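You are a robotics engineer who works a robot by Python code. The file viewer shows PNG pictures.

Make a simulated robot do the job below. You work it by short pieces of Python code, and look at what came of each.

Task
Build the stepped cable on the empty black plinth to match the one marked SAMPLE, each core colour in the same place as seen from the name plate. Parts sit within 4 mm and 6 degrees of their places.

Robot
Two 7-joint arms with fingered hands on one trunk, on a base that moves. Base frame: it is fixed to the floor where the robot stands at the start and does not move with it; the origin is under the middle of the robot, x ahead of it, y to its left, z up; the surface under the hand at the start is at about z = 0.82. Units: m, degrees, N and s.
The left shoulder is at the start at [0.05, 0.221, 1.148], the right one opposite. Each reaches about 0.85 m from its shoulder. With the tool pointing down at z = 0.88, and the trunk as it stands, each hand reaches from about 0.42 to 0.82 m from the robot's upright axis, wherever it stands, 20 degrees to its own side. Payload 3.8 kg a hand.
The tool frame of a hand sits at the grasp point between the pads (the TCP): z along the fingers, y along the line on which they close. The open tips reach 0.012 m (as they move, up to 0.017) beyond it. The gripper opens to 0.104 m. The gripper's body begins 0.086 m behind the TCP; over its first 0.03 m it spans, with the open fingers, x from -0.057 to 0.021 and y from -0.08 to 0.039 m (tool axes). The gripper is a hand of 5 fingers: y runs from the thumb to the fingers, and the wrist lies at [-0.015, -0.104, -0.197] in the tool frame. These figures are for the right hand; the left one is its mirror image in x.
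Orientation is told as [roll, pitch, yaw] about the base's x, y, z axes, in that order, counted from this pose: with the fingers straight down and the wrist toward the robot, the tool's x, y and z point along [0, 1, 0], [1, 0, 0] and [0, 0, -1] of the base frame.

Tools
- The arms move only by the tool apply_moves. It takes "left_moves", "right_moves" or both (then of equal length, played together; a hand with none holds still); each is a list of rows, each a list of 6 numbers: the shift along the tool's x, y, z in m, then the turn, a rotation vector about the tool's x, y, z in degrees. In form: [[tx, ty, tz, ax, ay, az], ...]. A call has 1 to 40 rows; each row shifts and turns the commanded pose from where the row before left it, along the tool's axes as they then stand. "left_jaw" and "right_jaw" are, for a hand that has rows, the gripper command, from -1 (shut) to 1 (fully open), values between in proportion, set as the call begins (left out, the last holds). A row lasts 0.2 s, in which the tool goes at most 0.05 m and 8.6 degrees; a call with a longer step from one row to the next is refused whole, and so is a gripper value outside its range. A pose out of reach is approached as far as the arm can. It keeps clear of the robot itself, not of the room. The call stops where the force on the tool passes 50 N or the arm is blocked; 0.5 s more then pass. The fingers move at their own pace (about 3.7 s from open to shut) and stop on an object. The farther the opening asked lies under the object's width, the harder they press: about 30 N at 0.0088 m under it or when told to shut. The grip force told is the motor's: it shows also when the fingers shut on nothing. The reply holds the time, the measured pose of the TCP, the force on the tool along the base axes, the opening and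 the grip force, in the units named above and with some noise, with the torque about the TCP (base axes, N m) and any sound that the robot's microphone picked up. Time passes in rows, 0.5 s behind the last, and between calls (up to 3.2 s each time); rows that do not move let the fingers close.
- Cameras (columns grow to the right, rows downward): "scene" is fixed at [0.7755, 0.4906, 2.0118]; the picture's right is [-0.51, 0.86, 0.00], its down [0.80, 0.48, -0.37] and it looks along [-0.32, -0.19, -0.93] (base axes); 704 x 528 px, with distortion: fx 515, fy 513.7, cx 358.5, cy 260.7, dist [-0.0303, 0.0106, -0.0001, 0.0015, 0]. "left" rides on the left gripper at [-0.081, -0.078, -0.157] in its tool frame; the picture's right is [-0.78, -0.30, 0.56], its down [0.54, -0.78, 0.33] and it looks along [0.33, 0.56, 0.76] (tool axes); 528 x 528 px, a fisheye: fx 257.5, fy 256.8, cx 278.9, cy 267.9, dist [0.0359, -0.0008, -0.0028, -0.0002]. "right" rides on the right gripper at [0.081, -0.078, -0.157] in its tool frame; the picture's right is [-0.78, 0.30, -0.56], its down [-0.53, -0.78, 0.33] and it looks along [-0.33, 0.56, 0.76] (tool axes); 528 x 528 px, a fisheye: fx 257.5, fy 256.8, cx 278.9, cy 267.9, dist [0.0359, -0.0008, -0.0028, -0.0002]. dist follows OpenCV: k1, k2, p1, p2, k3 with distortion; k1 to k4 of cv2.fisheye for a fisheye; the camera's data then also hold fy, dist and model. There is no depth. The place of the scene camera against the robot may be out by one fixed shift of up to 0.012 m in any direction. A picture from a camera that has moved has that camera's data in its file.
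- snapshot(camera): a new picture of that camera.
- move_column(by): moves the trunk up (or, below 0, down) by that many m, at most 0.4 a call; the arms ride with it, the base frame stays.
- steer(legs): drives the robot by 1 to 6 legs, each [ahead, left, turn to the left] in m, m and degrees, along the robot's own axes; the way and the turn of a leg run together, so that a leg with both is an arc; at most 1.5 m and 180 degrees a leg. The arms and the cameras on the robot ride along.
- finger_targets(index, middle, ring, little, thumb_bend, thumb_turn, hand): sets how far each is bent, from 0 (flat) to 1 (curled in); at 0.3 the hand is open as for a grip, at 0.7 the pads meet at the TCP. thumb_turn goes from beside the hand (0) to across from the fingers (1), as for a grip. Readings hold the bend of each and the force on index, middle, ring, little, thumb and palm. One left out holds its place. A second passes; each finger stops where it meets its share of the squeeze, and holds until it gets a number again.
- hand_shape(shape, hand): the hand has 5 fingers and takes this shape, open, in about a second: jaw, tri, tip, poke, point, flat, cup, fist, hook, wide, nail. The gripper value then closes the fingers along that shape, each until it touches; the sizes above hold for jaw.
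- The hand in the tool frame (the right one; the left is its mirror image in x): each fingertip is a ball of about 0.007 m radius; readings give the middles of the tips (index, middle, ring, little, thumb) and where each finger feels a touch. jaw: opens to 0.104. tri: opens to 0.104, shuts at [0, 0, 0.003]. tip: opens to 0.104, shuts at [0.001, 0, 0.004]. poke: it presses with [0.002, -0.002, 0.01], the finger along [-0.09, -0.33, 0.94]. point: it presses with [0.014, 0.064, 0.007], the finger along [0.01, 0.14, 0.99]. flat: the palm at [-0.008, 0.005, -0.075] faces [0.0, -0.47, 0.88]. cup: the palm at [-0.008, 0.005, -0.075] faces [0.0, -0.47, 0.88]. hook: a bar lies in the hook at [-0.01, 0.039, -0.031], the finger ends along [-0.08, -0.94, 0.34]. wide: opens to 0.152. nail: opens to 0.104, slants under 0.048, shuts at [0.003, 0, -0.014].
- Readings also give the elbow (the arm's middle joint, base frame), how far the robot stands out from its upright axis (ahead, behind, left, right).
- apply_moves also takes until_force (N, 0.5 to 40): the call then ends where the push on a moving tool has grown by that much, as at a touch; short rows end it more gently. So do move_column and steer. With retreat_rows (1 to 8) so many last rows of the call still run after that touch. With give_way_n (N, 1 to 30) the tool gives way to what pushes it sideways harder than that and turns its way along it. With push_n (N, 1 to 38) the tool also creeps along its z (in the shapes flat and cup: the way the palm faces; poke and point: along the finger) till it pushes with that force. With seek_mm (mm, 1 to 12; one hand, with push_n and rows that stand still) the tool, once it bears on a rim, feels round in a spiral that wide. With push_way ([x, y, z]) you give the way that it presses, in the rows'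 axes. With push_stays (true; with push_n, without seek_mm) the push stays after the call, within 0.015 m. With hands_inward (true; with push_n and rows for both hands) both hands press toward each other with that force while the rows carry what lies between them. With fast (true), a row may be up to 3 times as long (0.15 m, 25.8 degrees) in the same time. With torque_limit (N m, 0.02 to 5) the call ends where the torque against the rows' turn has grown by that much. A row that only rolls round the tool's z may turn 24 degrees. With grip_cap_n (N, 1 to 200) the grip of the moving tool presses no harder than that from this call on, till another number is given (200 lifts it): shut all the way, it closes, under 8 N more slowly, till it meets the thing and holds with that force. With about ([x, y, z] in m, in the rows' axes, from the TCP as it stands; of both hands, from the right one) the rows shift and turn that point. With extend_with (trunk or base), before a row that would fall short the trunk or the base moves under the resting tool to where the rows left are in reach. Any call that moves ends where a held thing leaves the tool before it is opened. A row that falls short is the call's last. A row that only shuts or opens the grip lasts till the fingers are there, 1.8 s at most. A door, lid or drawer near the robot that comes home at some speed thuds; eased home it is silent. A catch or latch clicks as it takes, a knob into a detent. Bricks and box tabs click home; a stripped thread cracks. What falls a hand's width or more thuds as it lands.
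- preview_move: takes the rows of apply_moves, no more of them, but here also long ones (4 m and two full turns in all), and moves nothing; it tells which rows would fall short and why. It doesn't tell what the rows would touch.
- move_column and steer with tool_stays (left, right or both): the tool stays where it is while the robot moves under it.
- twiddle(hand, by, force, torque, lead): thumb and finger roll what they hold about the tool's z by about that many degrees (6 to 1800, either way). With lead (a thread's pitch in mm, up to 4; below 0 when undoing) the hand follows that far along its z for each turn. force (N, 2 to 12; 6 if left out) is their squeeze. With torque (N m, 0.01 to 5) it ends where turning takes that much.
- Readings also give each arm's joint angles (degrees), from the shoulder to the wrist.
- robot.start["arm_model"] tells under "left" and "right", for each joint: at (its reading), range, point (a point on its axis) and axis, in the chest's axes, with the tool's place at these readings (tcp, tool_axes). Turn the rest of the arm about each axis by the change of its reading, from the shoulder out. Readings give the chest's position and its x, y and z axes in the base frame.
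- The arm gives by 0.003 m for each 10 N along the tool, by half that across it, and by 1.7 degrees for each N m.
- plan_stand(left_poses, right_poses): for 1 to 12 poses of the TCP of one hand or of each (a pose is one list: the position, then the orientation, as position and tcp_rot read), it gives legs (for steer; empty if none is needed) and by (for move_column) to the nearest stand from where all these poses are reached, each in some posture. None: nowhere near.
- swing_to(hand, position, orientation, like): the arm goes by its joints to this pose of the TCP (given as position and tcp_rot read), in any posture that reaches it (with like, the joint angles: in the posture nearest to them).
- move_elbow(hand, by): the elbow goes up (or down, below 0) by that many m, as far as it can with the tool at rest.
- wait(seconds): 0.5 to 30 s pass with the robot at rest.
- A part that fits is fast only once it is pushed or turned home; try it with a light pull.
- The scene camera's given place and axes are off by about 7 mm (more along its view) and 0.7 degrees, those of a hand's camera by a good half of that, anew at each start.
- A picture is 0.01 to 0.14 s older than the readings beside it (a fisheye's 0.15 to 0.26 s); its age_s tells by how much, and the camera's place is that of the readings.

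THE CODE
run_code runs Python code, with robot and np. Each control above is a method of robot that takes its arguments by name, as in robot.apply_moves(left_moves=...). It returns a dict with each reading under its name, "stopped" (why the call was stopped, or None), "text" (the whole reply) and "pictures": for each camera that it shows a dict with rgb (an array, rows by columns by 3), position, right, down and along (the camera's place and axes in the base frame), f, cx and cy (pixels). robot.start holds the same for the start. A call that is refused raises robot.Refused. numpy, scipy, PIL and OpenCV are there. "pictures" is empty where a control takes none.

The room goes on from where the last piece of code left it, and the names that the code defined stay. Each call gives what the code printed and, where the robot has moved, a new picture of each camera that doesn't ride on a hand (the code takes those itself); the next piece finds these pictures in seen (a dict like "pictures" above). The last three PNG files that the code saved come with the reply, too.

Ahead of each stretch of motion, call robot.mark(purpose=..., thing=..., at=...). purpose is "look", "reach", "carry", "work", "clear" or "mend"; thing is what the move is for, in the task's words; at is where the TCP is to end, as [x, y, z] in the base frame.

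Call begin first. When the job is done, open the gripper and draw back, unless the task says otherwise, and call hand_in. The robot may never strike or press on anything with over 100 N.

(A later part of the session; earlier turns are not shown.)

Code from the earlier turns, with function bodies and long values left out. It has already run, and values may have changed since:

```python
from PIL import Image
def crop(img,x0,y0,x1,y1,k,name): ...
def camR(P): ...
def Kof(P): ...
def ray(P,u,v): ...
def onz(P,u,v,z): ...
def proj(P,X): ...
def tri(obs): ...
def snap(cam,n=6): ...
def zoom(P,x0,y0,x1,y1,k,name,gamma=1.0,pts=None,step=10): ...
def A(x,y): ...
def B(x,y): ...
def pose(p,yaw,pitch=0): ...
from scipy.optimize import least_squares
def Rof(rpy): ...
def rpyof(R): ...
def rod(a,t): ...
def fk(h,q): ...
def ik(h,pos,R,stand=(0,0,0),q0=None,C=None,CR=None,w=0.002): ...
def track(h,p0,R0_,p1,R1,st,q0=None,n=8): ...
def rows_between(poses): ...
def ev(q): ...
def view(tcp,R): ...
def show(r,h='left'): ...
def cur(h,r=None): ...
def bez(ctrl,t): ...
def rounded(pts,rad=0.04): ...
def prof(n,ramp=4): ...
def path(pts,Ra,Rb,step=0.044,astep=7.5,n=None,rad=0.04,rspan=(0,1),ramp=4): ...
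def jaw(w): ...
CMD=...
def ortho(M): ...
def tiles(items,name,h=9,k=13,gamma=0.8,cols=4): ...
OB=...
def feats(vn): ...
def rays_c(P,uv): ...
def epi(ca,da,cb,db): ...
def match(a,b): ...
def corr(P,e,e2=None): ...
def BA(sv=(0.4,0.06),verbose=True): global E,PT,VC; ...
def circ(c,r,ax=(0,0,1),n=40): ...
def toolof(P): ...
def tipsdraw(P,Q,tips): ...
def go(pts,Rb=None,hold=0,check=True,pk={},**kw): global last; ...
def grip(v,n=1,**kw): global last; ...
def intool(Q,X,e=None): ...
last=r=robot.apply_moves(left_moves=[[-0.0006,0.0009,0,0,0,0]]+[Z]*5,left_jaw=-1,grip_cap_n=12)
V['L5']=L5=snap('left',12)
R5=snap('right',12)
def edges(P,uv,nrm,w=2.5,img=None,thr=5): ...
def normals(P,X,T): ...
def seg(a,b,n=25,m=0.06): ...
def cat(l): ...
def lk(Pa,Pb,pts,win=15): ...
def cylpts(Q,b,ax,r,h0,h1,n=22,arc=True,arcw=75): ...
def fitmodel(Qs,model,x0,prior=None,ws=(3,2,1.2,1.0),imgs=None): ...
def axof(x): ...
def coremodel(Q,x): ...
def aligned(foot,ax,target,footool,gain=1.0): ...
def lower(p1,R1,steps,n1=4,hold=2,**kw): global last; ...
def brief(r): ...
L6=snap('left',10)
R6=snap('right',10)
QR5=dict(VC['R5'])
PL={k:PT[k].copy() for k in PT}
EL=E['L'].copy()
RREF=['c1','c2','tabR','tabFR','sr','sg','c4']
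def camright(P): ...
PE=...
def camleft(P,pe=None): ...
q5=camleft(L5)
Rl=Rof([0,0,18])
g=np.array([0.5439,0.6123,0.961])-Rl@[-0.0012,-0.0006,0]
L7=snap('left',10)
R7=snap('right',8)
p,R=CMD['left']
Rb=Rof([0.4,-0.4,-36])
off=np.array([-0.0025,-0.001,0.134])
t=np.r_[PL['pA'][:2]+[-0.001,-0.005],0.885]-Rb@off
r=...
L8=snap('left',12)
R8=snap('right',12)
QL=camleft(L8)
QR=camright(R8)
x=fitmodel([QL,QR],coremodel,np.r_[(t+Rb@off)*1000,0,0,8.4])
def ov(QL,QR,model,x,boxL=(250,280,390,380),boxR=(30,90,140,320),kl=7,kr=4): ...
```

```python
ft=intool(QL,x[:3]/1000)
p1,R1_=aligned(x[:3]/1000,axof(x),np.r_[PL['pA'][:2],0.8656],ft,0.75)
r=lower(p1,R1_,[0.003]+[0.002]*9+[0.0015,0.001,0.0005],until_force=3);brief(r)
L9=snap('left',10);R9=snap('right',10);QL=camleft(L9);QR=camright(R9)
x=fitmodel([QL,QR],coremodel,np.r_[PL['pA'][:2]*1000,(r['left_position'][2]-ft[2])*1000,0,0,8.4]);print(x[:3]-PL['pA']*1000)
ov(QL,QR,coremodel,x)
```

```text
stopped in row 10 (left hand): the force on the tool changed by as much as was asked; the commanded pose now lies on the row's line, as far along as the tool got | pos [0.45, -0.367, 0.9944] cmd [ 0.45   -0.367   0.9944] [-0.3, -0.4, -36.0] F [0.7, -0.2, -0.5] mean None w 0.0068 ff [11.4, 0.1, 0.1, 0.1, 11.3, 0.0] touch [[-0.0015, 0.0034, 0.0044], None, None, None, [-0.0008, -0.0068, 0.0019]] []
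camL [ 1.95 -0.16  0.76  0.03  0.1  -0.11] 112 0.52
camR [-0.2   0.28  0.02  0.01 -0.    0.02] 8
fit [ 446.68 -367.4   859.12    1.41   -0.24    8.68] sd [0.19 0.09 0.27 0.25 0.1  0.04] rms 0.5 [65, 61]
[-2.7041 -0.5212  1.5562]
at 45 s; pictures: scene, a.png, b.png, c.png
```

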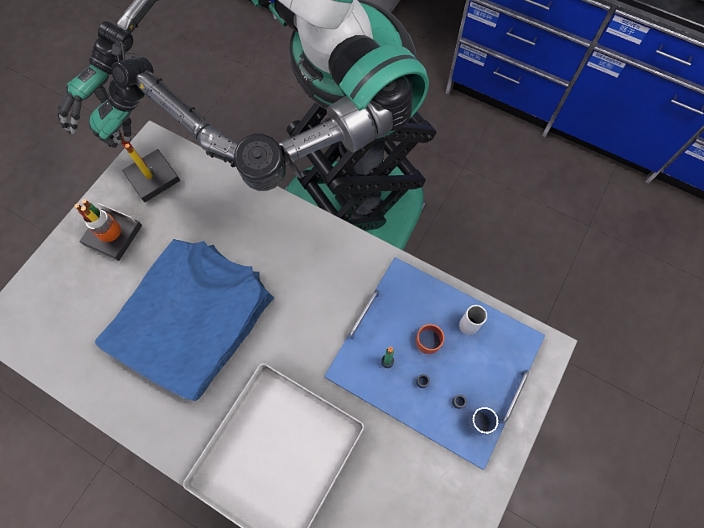

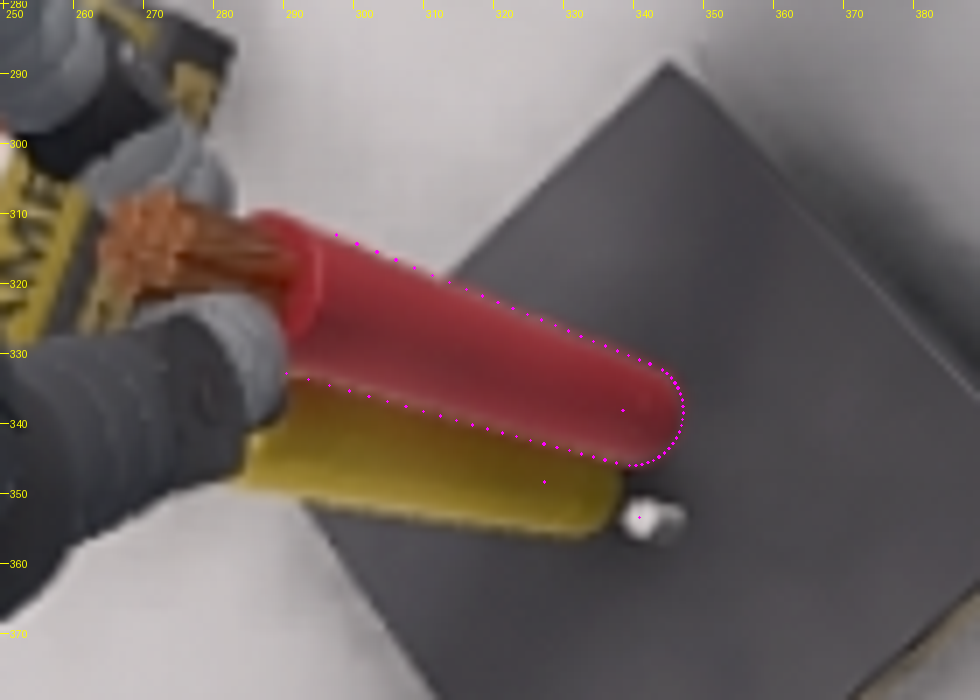

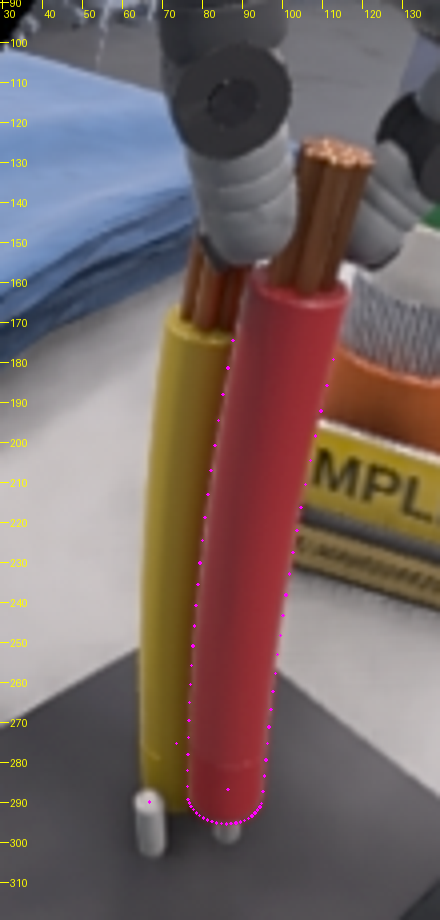

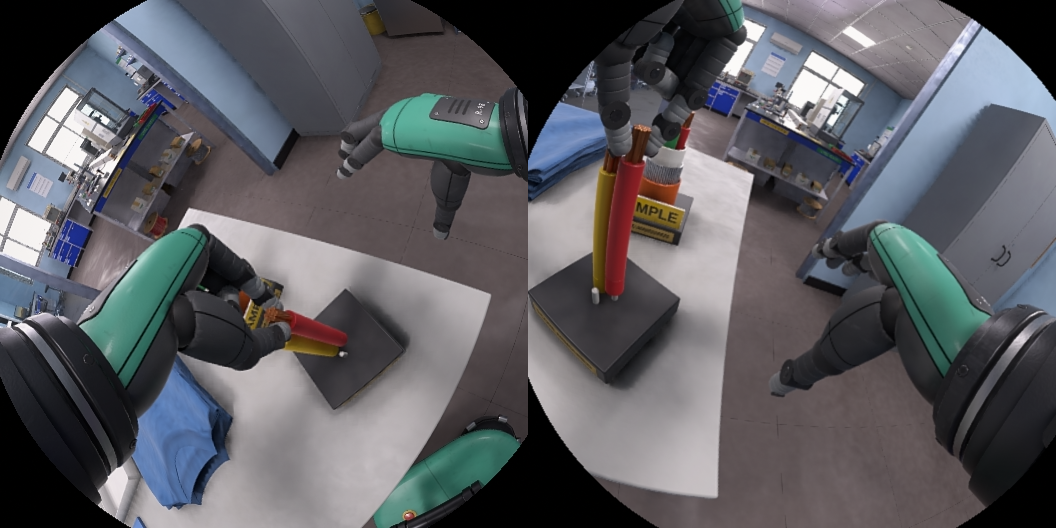

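```python
def at_xy(Q,u,v,xy):
    d=ray(Q,u,v);s=(np.array(xy)-Q['position'][:2])@d[:2]/(d[:2]@d[:2]);return Q['position']+s*d
print('yellow top',at_xy(QR,88.1,140.5,PL['pC'][:2]))
print('red top',at_xy(QR,113.2,127.3,PL['pA'][:2]),tri([(QR,113.2,127.3),(QL,270.5,314.5)]))
for z in [857,858,859,860,861]:
    m=lambda Q,y:coremodel(Q,np.r_[y[:2],z,np.degrees((450.0-y[0])/140),y[2],8.5])
    print(z);fitmodel([QR],m,[447,-367.4,0]);fitmodel([QL],m,[447,-367.4,0])
zoom(QR,55,265,110,310,18,'a.png',0.7);zoom(QR,70,115,135,180,14,'b.png',0.7)
im=Image.new('RGB',(1000,1000));im.paste(zoom(L8,258,302,358,352,10,None,0.8),(0,0));im.paste(zoom(L9,258,302,358,352,10,None,0.8),(0,500));im.save('c.png')
print(last['text'][:600])
```

```text
yellow top [ 0.4559 -0.3494  0.9818]
red top [ 0.4498 -0.3679  0.9979] (array([ 0.4484, -0.3684,  0.9983]), [array([-0.2,  0. ]), array([-0. , -0.2])])
857
fit [ 448.06 -366.77   -0.4 ] sd [0.1  0.09 0.08] rms 0.71 [65]
fit [ 447.21 -367.25   -0.28] sd [0.12 0.11 0.09] rms 0.71 [66]
858
fit [ 447.29 -367.13   -0.26] sd [0.1  0.09 0.08] rms 0.63 [65]
fit [ 446.86 -367.31   -0.29] sd [0.12 0.1  0.09] rms 0.68 [66]
859
fit [ 446.51 -367.49   -0.09] sd [0.1  0.08 0.07] rms 0.56 [64]
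fit [ 446.51 -367.38   -0.28] sd [0.12 0.1  0.09] rms 0.63 [65]
860
fit [ 445.74 -367.86    0.06] sd [0.1  0.08 0.07] rms 0.53 [61]
fit [ 446.16 -367.47   -0.23] sd [0.12 0.1  0.08] rms 0.6 [65]
861
fit [ 444.97 -368.22    0.18] sd [0.1  0.08 0.07] rms 0.56 [62]
fit [ 445.82 -367.56   -0.18] sd [0.12 0.09 0.08] rms 0.59 [65]
clock: 44.9
left_position: [0.45, -0.367, 0.9944]
left_tcp_rot: [-0.3, -0.4, -36.0]
left_contact_force: [0.7, -0.2, -0.5]
left_ft_torque: [0.0, -0.02, 0.01]
left_gripper_width: 0.0068
left_grip_force: 12.0
left_shape: tip
left_bend: [0.68, 1.0, 1.0, 1.0, 0.66, 1.0]
left_finger forces: [11.4, 0.1, 0.1, 0.1, 11.3, 0.0]
left_fingertips: [[-0.0008, 0.0081, 0.0041], [0.0084, -0.002, -0.0596], [0.0243, -0.0054, -0.0646], [0.0372, -0.0047, -0.0715], [-0.0001, -0.0133, 0.0027]]
left_touch: [[-0.0015, 0.0034, 0.0044], -, -, -, [-0.0008, -0.0068, 0.0019]]
left_joint angles: [93.4, 0.5, -77.3, 75.3, 49.4
at 45 s; pictures: a.png, b.png, c.png
```

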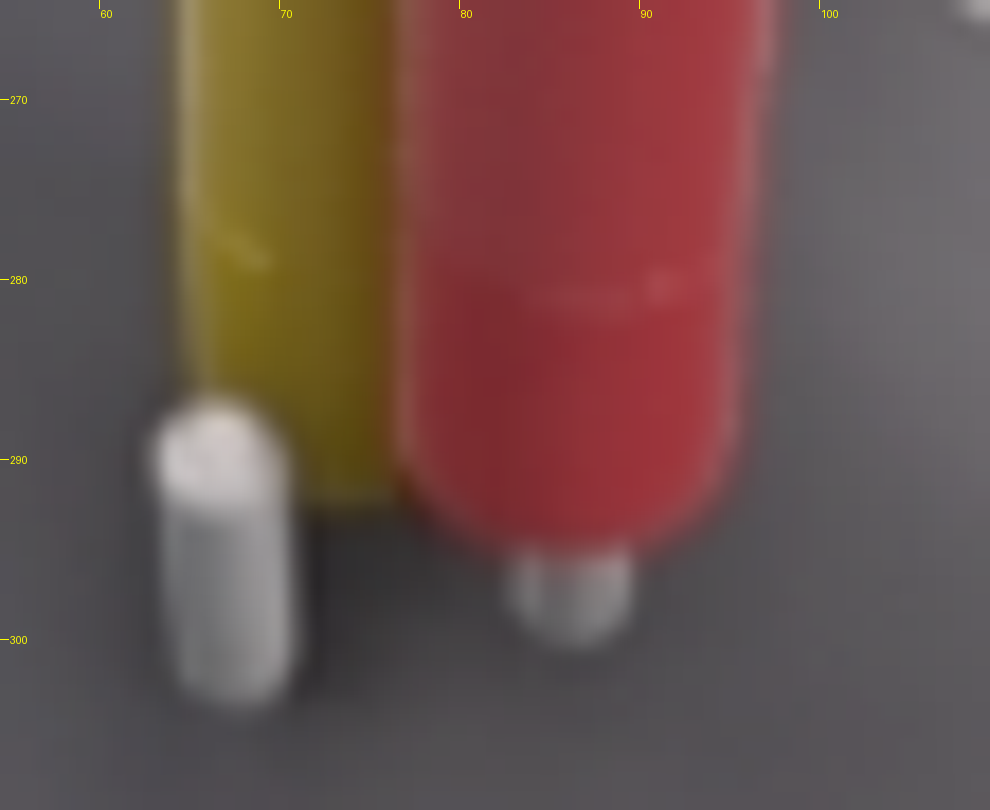

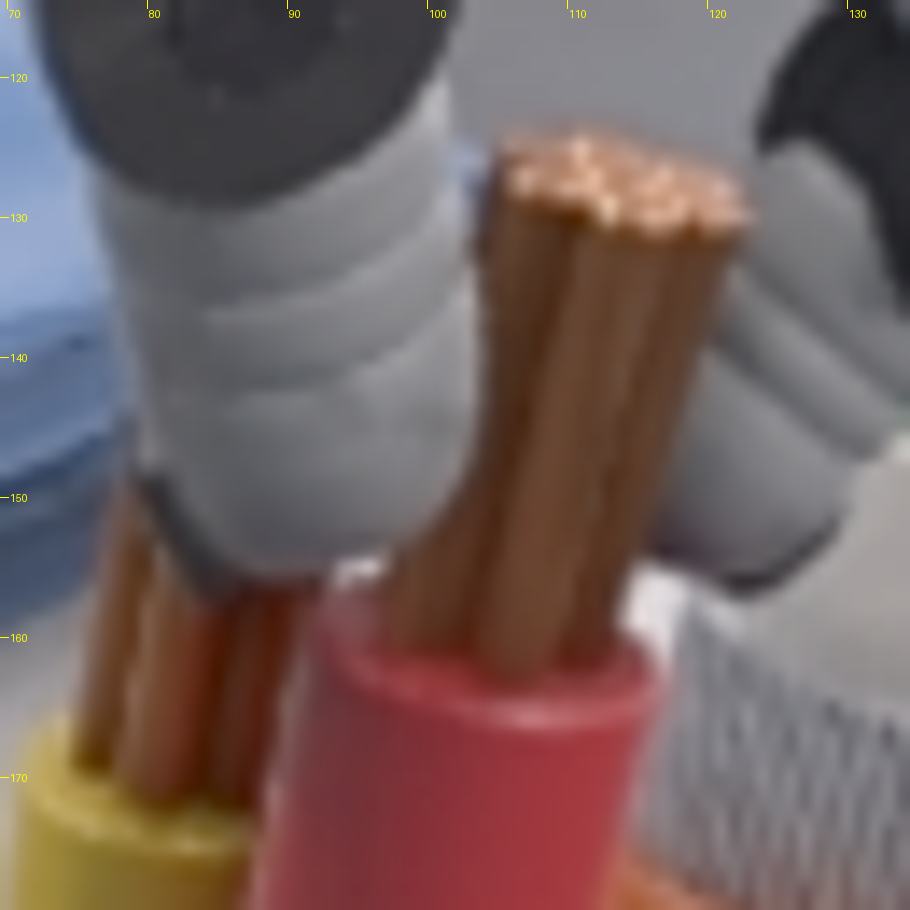

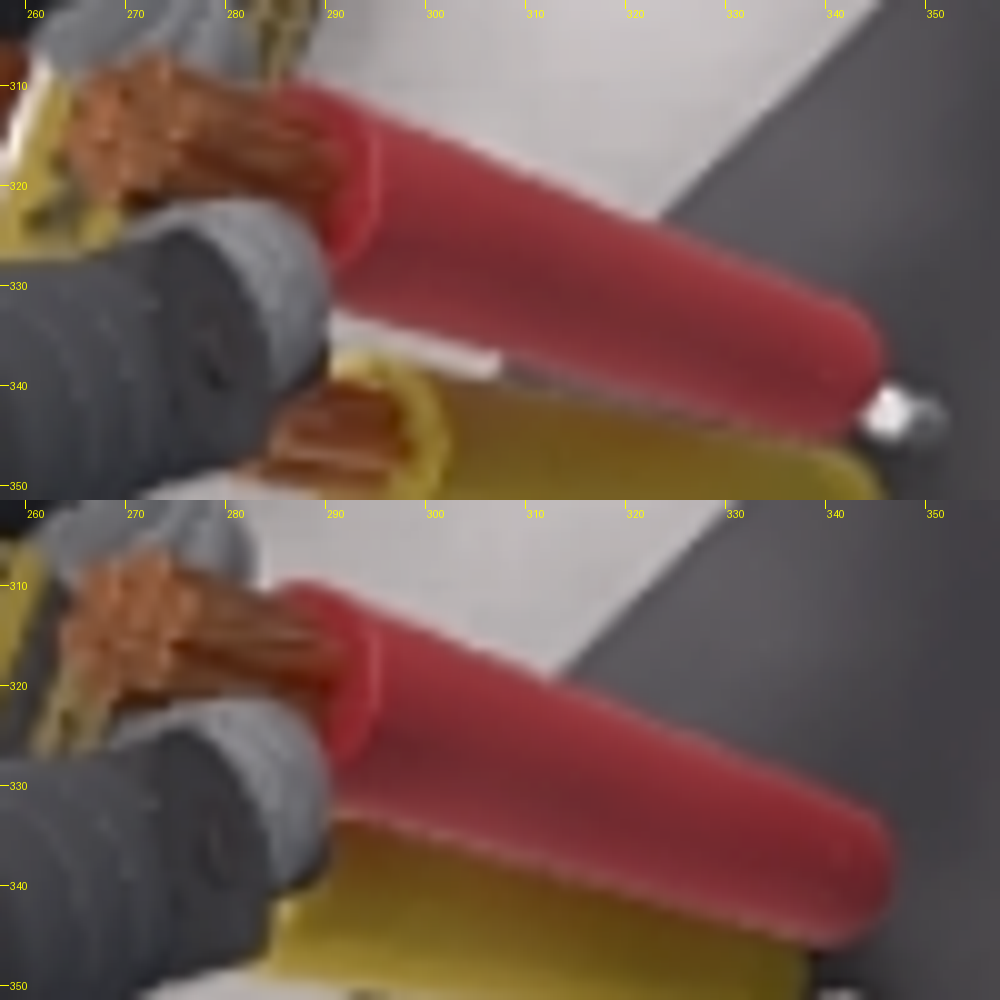

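```python
p,R=CMD['left']
r=lower(p+[0.0018,0.0003,0.0012],R,[0,0.001,0.001,0.001,0.001,0.0015]+[0.002]*5+[0.0015,0.001],n1=1,until_force=3.5);brief(r)
L10=snap('left',10);R10=snap('right',10);QL=camleft(L10);QR=camright(R10)
x=fitmodel([QL,QR],coremodel,np.r_[PL['pA'][:2]*1000,(r['left_position'][2]-ft[2])*1000,0,0,8.4]);print(x[:3]-PL['pA']*1000)
ov(QL,QR,coremodel,x)
```

```text
None | pos [0.4524, -0.366, 0.9782] cmd [ 0.4518 -0.3667  0.9776] [-0.3, -0.5, -36.0] F [0.6, 0.4, -0.1] mean [-0.21, -0.22, 0.35] w 0.0068 ff [11.4, 0.0, 0.0, 0.1, 11.4, 0.0] touch [[-0.0014, 0.0044, 0.0041], None, None, None, [-0.0006, -0.0078, 0.0025]] []
camL [ 1.62  0.61  0.75  0.01  0.08 -0.11] 110 0.58
camR [-0.29  0.03 -0.33  0.02  0.04 -0.02] 8
fit [ 449.21 -366.6   843.52    0.9    -0.5     8.7 ] sd [0.19 0.09 0.29 0.25 0.1  0.04] rms 0.48 [66, 64]
[ -0.1672   0.2762 -14.0415]
at 48 s; pictures: scene, a.png, b.png, c.png
```

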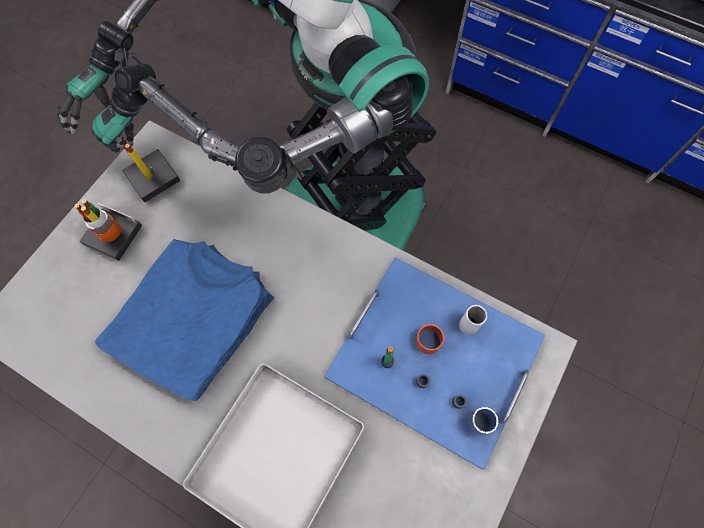

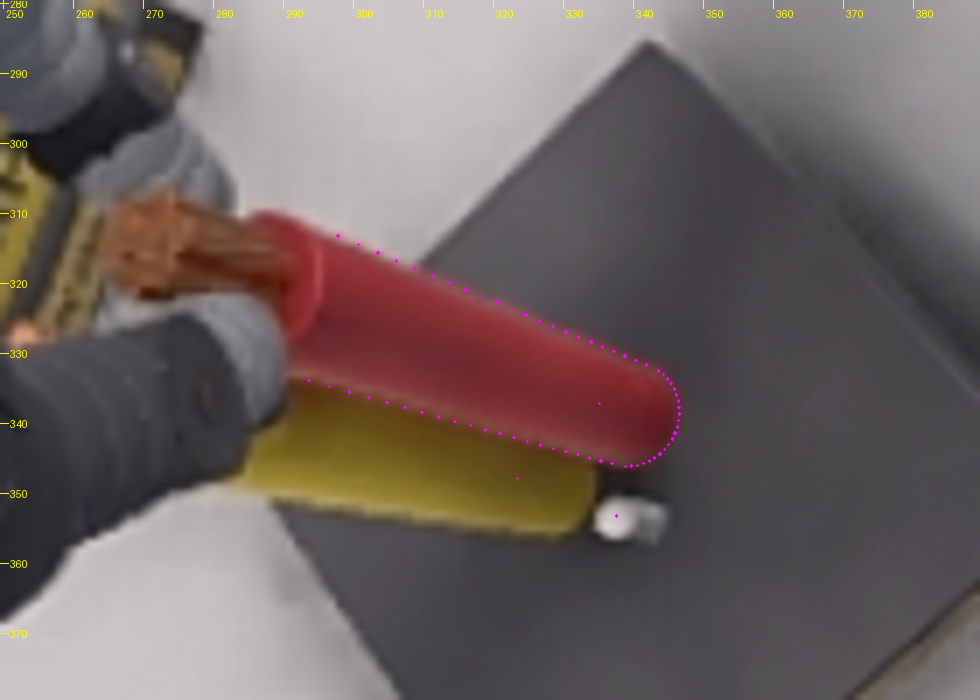

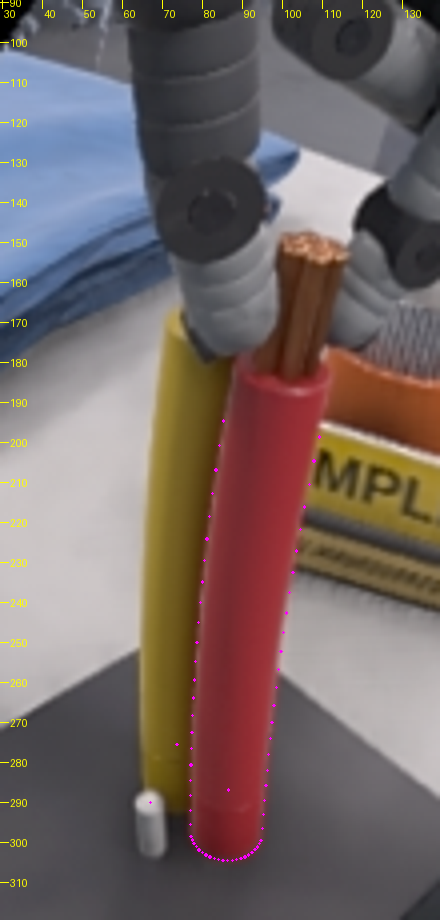

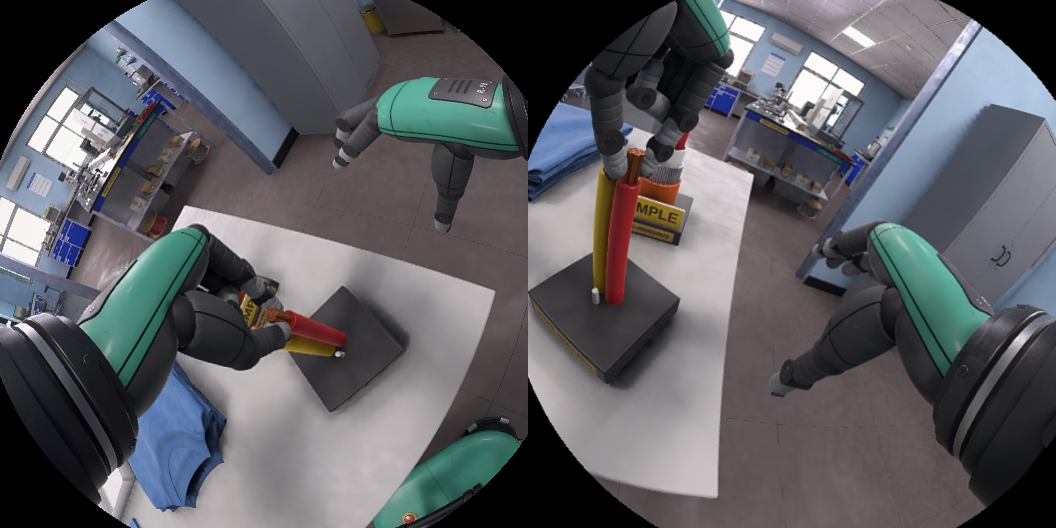

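```python
p,R=CMD['left']
robot.mark(purpose='clear',thing='red core',at=(p+[0,0,0.05]).tolist())
r=grip(jaw(0.03),1);brief(r)
Rl=Rof([0,0,0]);g=np.array([0.5496,0.4326,0.961])-Rl@[-0.0012,-0.001,0]
robot.mark(purpose='reach',thing='green core',at=g.tolist())
r=go([p+[0,0,0.06],[0.53,-0.2,1.04],[0.63,0.12,1.04],g+[0,0,0.07],g],Rl,hold=1,pk=dict(step=0.045,ramp=5,rad=0.035,rspan=(0.04,0.94)));brief(r)
L11=snap('left',10);R11=snap('right',8)
zoom(L11,230,270,400,400,6,'a.png',0.7,pts=[(270.3,313.5)]);zoom(R11,30,110,150,320,4,'b.png',0.8);Image.fromarray(L11['rgb']).save('c.png')
```

```text
None | pos [0.4526, -0.3667, 0.9755] cmd [ 0.4518 -0.3667  0.9776] [-0.3, -0.5, -36.0] F [-0.7, -0.7, -1.0] mean [-0.19, 0.06, 0.26] w 0.0294 ff [0.1, 0.1, 0.0, 0.0, 0.0, 0.1] touch None []
None | pos [0.5497, 0.433, 0.9607] cmd [0.5506 0.4338 0.961 ] [-0.2, 0.0, -0.1] F [-0.7, 0.0, -0.8] mean None w 0.0297 ff [0.0, 0.0, 0.0, 0.0, 0.0, 0.1] touch None []
at 56 s; pictures: scene, a.png, b.png, c.png
```

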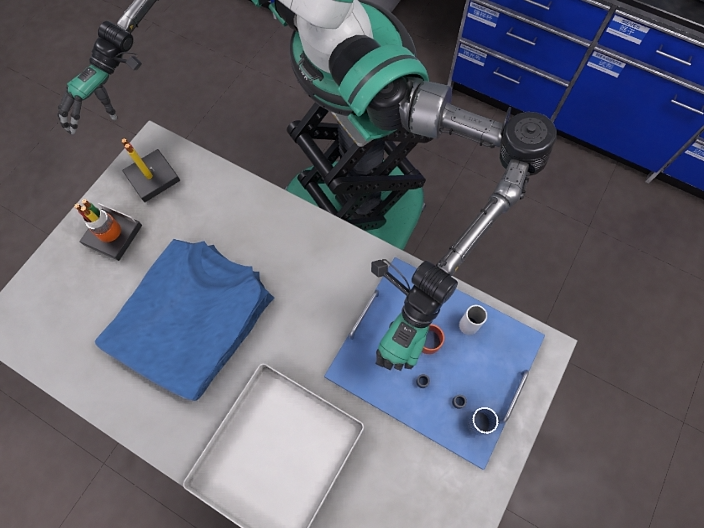

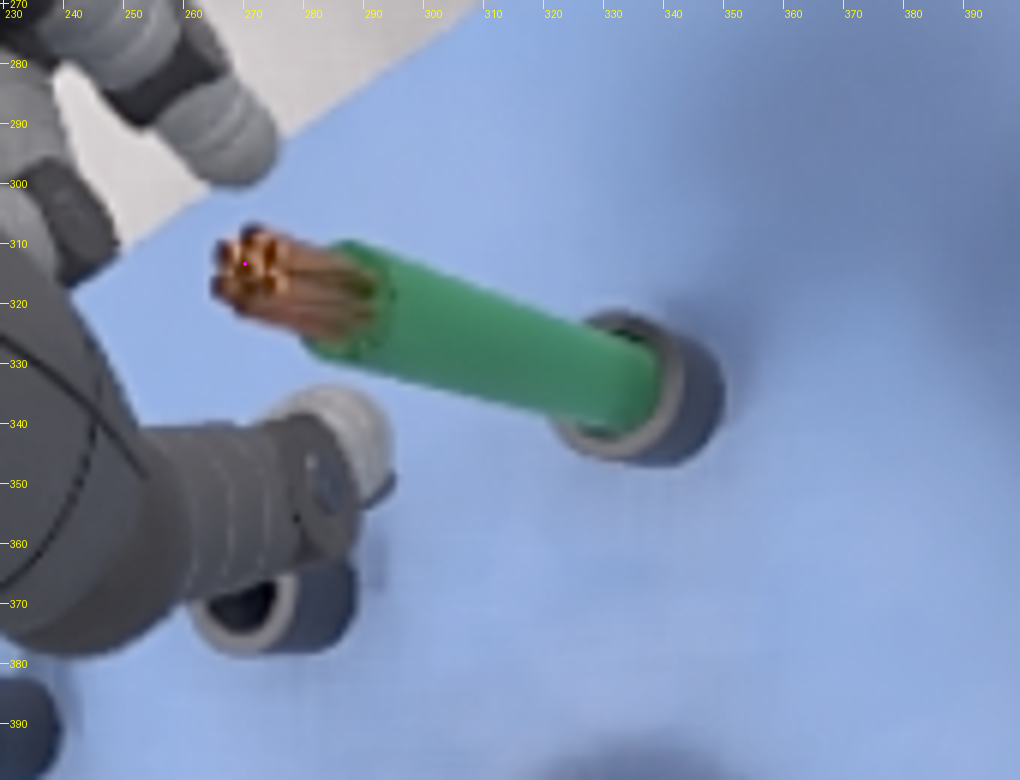

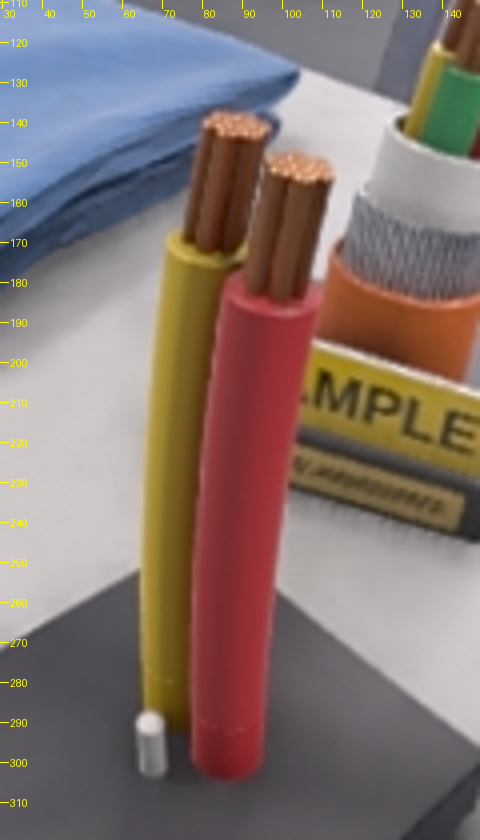

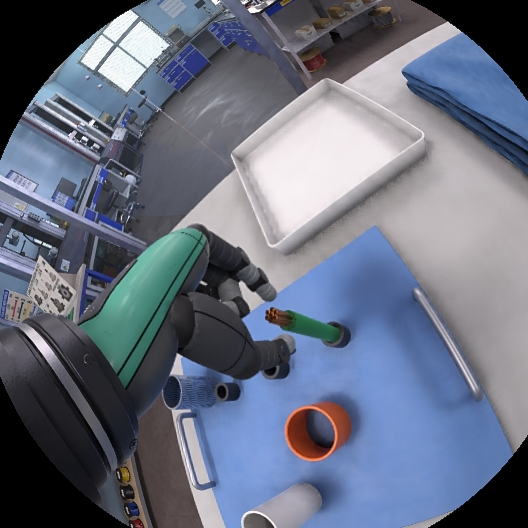

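```python
r=grip(-1,1,grip_cap_n=12);brief(r)
assert 0.005<r['left_gripper_width']<0.012 and r['left_finger forces'][0]>8
p,R=CMD['left'];Rb=Rof([0.2,0,-111]);off=np.array([-0.0015,-0.002,0.1335])
t=np.r_[PL['pB'][:2]+[-0.0045,0.0015],0.875]-Rb@off
robot.mark(purpose='carry',thing='green core',at=(np.r_[PL['pB'][:2],0.842]-Rb@off).tolist())
r=go([p+[0,0,0.085],[0.63,0.14,1.05],[0.49,-0.16,1.04],[0.395,-0.325,1.025],t],Rb,hold=2,pk=dict(step=0.04,ramp=6,rad=0.05,rspan=(0.07,0.93)));brief(r)
L12=snap('left',12);R12=snap('right',12)
QL=camleft(L12);QR=camright(R12)
x=fitmodel([QL,QR],coremodel,np.r_[(t+Rb@off)*1000,0,0,8.4]);print(x[:3]-PL['pB']*1000,intool(QL,x[:3]/1000),intool(QL,x[:3]/1000+0.139*axof(x)))
ov(QL,QR,coremodel,x)
```

```text
None | pos [0.5496, 0.4332, 0.9605] cmd [0.5506 0.4338 0.961 ] [-0.1, 0.0, -0.1] F [0.1, 0.6, 1.8] mean [0.14, -0.13, 0.07] w 0.0061 ff [9.3, 0.0, 0.0, 0.0, 9.2, 0.0] touch [[-0.0026, 0.0037, 0.0042], None, None, None, [-0.0019, -0.0071, 0.0027]] []
None | pos [0.4337, -0.3509, 1.0074] cmd [ 0.4336 -0.3533  1.0085] [0.3, 0.2, -111.0] F [-0.3, 0.1, -2.0] mean [-0.09, -0.33, -1.2] w 0.0066 ff [10.2, 0.0, 0.1, 0.1, 10.4, 0.1] touch [[-0.0023, 0.0042, 0.0042], None, None, None, [-0.0014, -0.0082, 0.0019]] []
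camL [-0.39  0.07  0.86 -0.   -0.04 -0.04] 103 0.53
camR [-0.03 -0.02 -0.09  0.    0.    0.01] 10
fit [ 434.36 -351.49  875.06   -1.03    0.13    8.45] sd [0.09 0.07 0.17 0.08 0.07 0.03] rms 0.65 [64, 62]
[-3.5136  1.0346 17.6021] [-0.001  -0.0006  0.1306] [-0.0024 -0.0004 -0.0084]
at 64 s; pictures: scene, a.png, b.png, c.png
```

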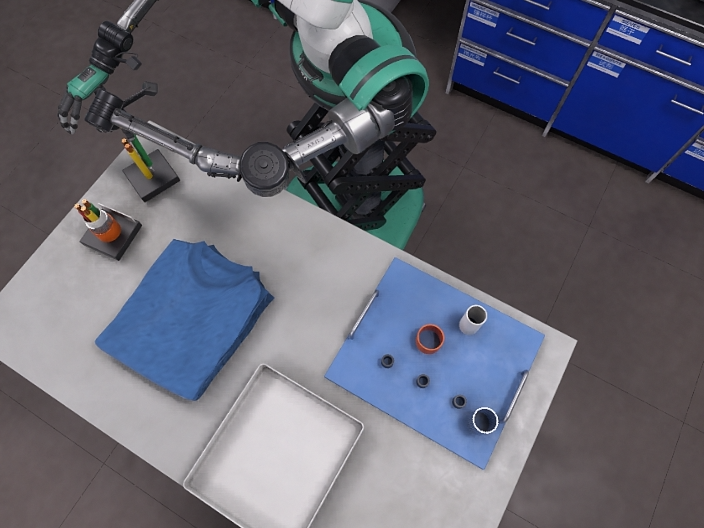

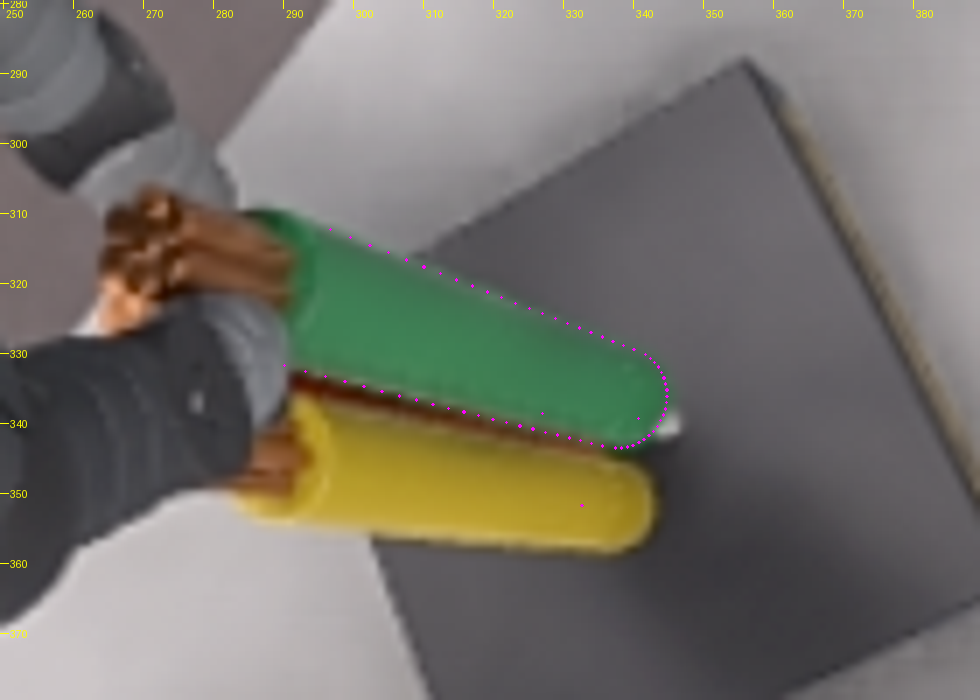

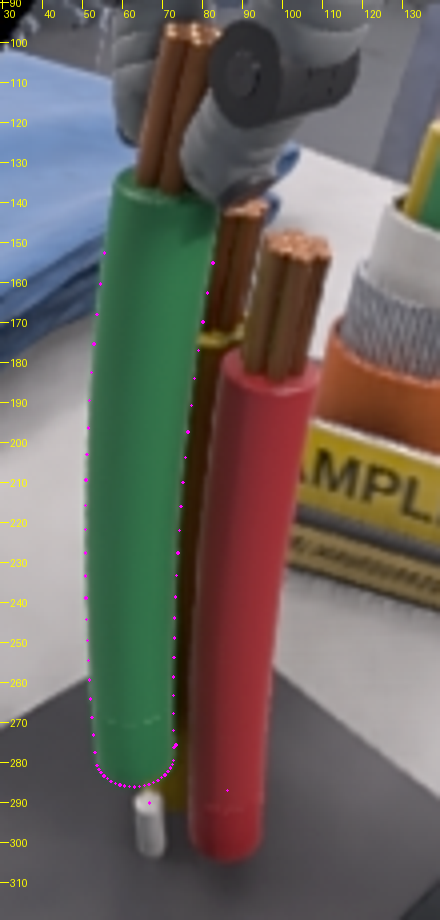

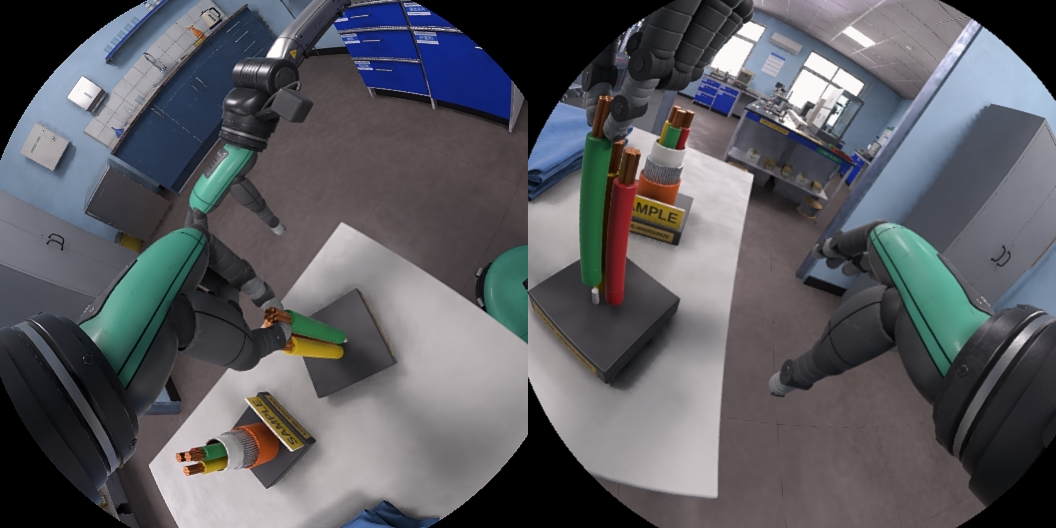

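```python
ft=intool(QL,x[:3]/1000)
p1,R1_=aligned(x[:3]/1000,axof(x),np.r_[PL['pB'][:2],0.8666],ft,0.4)
r=lower(p1,R1_,[0.002,0.002,0.0015,0.0015,0.0015,0.0015]+[0.002]*5+[0.0015,0.0015,0.001,0.0005],n1=3,until_force=3.5);brief(r)
L13=snap('left',10);R13=snap('right',10);QL=camleft(L13);QR=camright(R13)
x=fitmodel([QL,QR],coremodel,np.r_[PL['pB'][:2]*1000,(r['left_position'][2]-0.1325)*1000,0,0,8.4]);print(x[:3]-PL['pB']*1000)
ov(QL,QR,coremodel,x)
```

```text
stopped in row 19 (left hand): the force on the tool changed by as much as was asked; the commanded pose now lies on the row's line, as far along as the tool got | pos [0.4388, -0.3538, 0.9763] cmd [ 0.4388 -0.3538  0.9763] [-0.1, -0.2, -111.0] F [0.5, 0.0, -0.8] mean None w 0.0069 ff [10.4, 0.1, 0.0, 0.1, 10.7, 0.1] touch [[-0.0027, 0.0043, 0.0034], None, None, None, [-0.0018, -0.0076, 0.0016]] []
camL [ 0.1   0.76  1.63 -0.02  0.01  0.03] 100 0.56
camR [ 0.04  0.38  0.08  0.02 -0.03  0.05] 8
fit [ 437.56 -352.73  843.93   -0.73    0.29    8.41] sd [0.08 0.07 0.16 0.07 0.07 0.03] rms 0.52 [61, 65]
[ -0.3118  -0.2059 -13.5287]
at 69 s; pictures: scene, a.png, b.png, c.png
```

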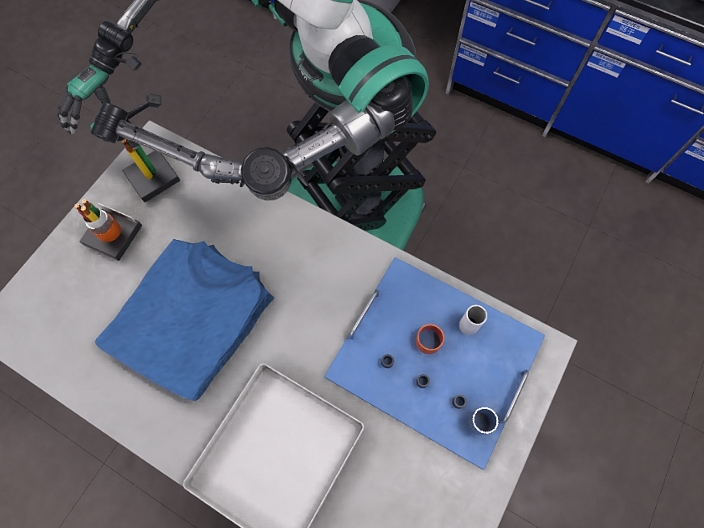

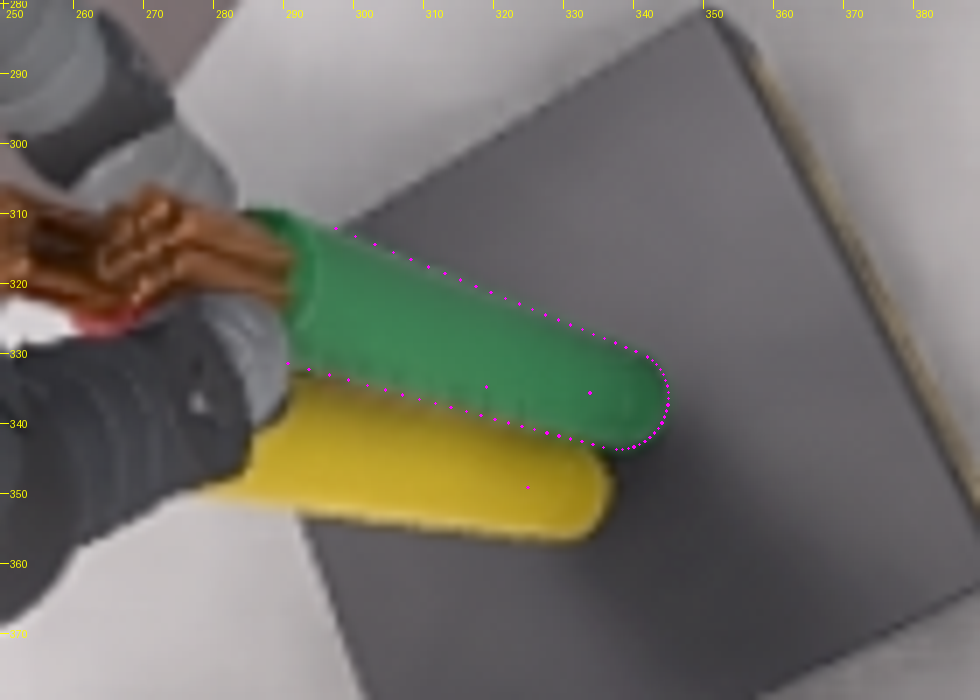

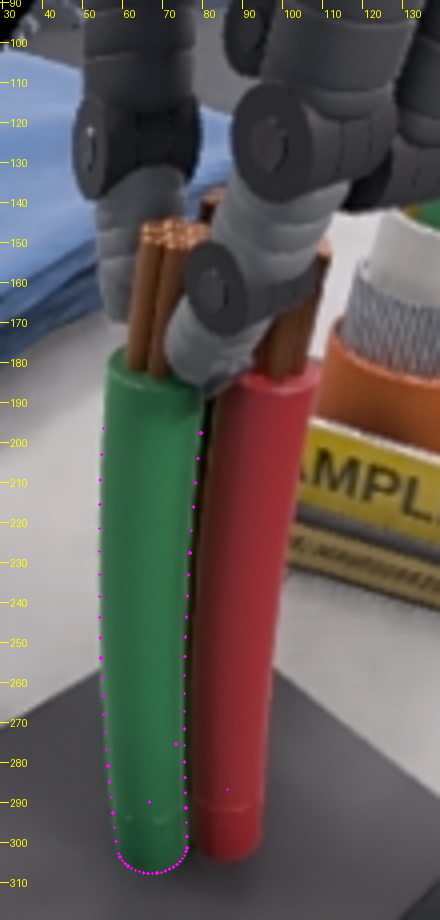

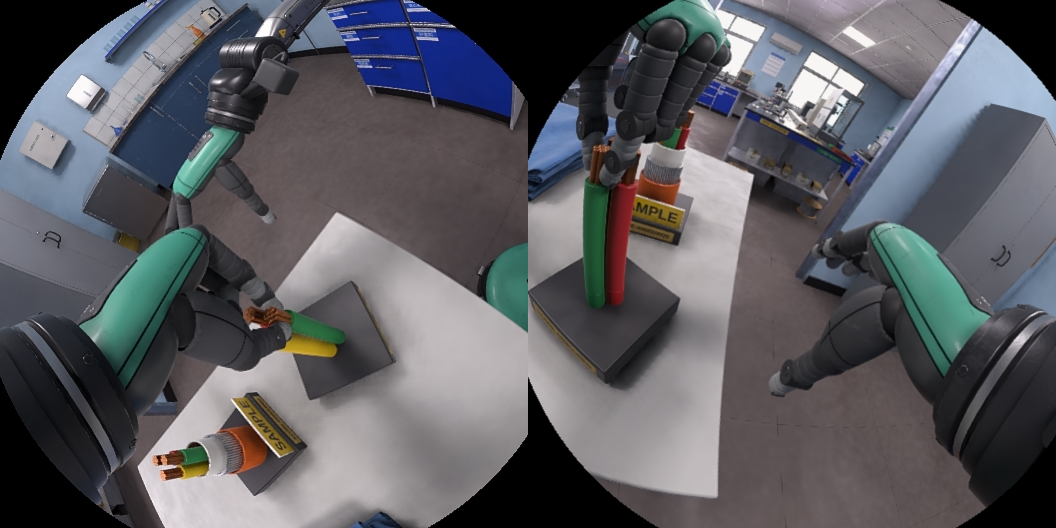

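```python
def ringpts(c,ax,r,n=48):
    ax=ax/np.linalg.norm(ax);X=circ(c,r,ax,n);return X,np.cross(ax,X-c)/r
def tubemodel(Q,b,ax,ro,ri,h,n=22):
    ax=ax/np.linalg.norm(ax);return cat([cylpts(Q,b,ax,ro,0.002,h-0.003,n),ringpts(b+ax*h,ax,ro),ringpts(b+ax*h,ax,ri)])
t3=PL['t2']+PL['t4']-PL['t1']
TE=cat([seg(PL['t1'],PL['t2'],50,.02),seg(PL['t1'],PL['t4'],50,.02),seg(PL['t4'],t3,50,.02),seg(PL['t2'],t3,50,.02)])
Q7=camleft(L7,TE);Q11=camleft(L11,TE)
up=np.array([0,0,1.]);m=lambda Q,x:tubemodel(Q,np.r_[x[:2],826.2]/1000,up,*(x[2:5]/1000))
xo=fitmodel([VC['L2'],VC['L3'],Q7,Q11],m,[458.3,488.9,31,28.3,43.5],ws=(1.5,1.2,1,1))
xw=fitmodel([VC['L2'],VC['L3'],Q7,Q11],m,[376,551.6,23.4,20.7,92.5],ws=(1.5,1.2,1,1))
a0=onz(VC['S0'],485,419.8,0.8262+0.068);print(a0)
xa=fitmodel([Q7,Q11],m,[a0[0]*1000,a0[1]*1000,27.2,24.7,68],prior=np.array([1,1,1,1,1]),ws=(1.5,1.2,1,1))
zoom(Q11,150,360,360,528,5,'a.png',0.8,pts=np.vstack([proj(Q11,m(Q11,x_)[0]) for x_ in(xo,xw,xa)]))
zoom(Q7,240,290,510,528,4,'b.png',0.8,pts=np.vstack([proj(Q7,m(Q7,x_)[0]) for x_ in(xo,xw,xa)]))
Cc=np.array(last['chest position']);CRc=np.array(last['chest axes']).T
cen=np.mean([PL[k] for k in('pA','pB','pC')],0);print(cen,np.mean([PL[k] for k in('c1','c2','c3','c4')],0))
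for nm,p,th,yws in [('white',[0.376,0.552,0.907],25,[20,45,70]),('arm',[0.56,0.668,0.882],35,[40,60,80]),('or',[0.458,0.489,0.857],42,[30,50,70]),('plw',[0.448,-0.356,1.08],25,[-30,-50,-70]),('plo',[0.448,-0.356,1.03],42,[-20,-40,-60]),('plo',[0.448,-0.356,0.873],42,[-20,-40,-60])]:
    for yw in yws:
        R=Rof([-th,0,yw]);q,e,pts=ik('left',p,R,C=Cc,CR=CRc);print(nm,yw,np.round(q),round(e,4),'elbow',pts[3],'wrist',pts[6])
```

```text
camL [ 1.39  0.79 -0.78 -0.   -0.01 -0.04] 87 0.43
camL [ 1.01  0.24 -1.19 -0.15 -0.06 -0.12] 116 0.63
fit [458.46 489.56  29.7   27.04  44.27] sd [0.02 0.03 0.02 0.03 0.11] rms 0.66 [146, 153, 152, 157]
fit [375.55 552.23  22.76  19.98  91.6 ] sd [0.05 0.04 0.03 0.04 0.09] rms 0.64 [158, 118, 116, 91]
[0.5608 0.6702 0.8942]
fit [561.16 670.82  25.91  23.28  67.98] sd [0.07 0.17 0.07 0.07 0.18] rms 0.74 [89, 111]
[ 0.4478 -0.3564  0.8575] [ 0.4481 -0.3562  0.8416]
white 20 [-34.  23.  93.  99.  80. -86.  -9.] 0.0 elbow [0.0397 0.3801 0.9578] wrist [0.2821 0.6012 1.0397]
white 45 [-29.  14.  92. 115.  61. -81.  16.] 0.0 elbow [0.0277 0.3391 0.9278] wrist [0.2701 0.5569 1.0397]
white 70 [-25.   9.  87. 126.  38. -81.  43.] 0.0 elbow [0.0283 0.3113 0.9097] wrist [0.2779 0.5118 1.0397]
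arm 40 [-10.  55.  78.  48.  67. -68.  -6.] 0.0 elbow [0.2116 0.4274 1.0102] wrist [0.4409 0.6988 0.999 ]
arm 60 [ -8.  43.  77.  70.  46. -63.  24.] 0.0 elbow [0.1887 0.3983 0.9596] wrist [0.4375 0.6563 0.999 ]
arm 80 [ -3.  37.  73.  82.  21. -64.  50.] 0.0 elbow [0.1918 0.3709 0.9325] wrist [0.4489 0.6151 0.999 ]
or 30 [-23.  18.  79. 101.  77. -73.   5.] 0.0 elbow [0.0641 0.3407 0.9141] wrist [0.3393 0.5518 0.961 ]
or 50 [-21.   7.  78. 115.  59. -65.  26.] 0.0 elbow [0.0447 0.2943 0.8943] wrist [0.325  0.5074 0.961 ]
or 70 [-24.   2.  71. 125.  34. -58.  56.] 0.0 elbow [0.0207 0.2738 0.8958] wrist [0.3267 0.4608 0.961 ]
plw -30 [103.  15. -79.  87.  67. -68.  79.] 0.0 elbow [0.4187 0.1013 1.1807] wrist [ 0.4254 -0.2525  1.2126]
plw -50 [ 99.  15. -74.  79.  80. -63.  48.] 0.0 elbow [0.4201 0.1006 1.1606] wrist [ 0.4622 -0.251   1.2126]
plw -70 [ 97.  10. -69.  65.  95. -68.  16.] 0.0 elbow [0.4122 0.0757 1.1528] wrist [ 0.4972 -0.2622  1.2126]
plo -20 [ 81.  20. -69.  99.  44. -64.  96.] 0.0 elbow [0.4183 0.1305 1.0771] wrist [ 0.4199 -0.2248  1.1339]
plo -40 [ 82.  21. -67.  90.  68. -53.  64.] 0.0 elbow [0.4208 0.1369 1.0832] wrist [ 0.4665 -0.2231  1.1339]
plo -60 [ 82.  15. -62.  73.  91. -59.  27.] 0.0 elbow [0.4136 0.1056 1.0803] wrist [ 0.5108 -0.2374  1.1339]
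plo -20 [ 55.  16. -63.  93.  23. -54.  88.] 0.0 elbow [0.361  0.1379 0.9618] wrist [ 0.4199 -0.2248  0.977 ]
plo -40 [ 63.  19. -66.  84.  57. -42.  55.] 0.0 elbow [0.3845 0.1409 0.9937] wrist [ 0.4665 -0.2231  0.977 ]
plo -60 [ 66.  12. -62.  66.  87. -50.  13.] 0.0 elbow [0.3833 0.1057 1.0049] wrist [ 0.5108 -0.2374  0.977 ]
at 69 s; pictures: a.png, b.png
```

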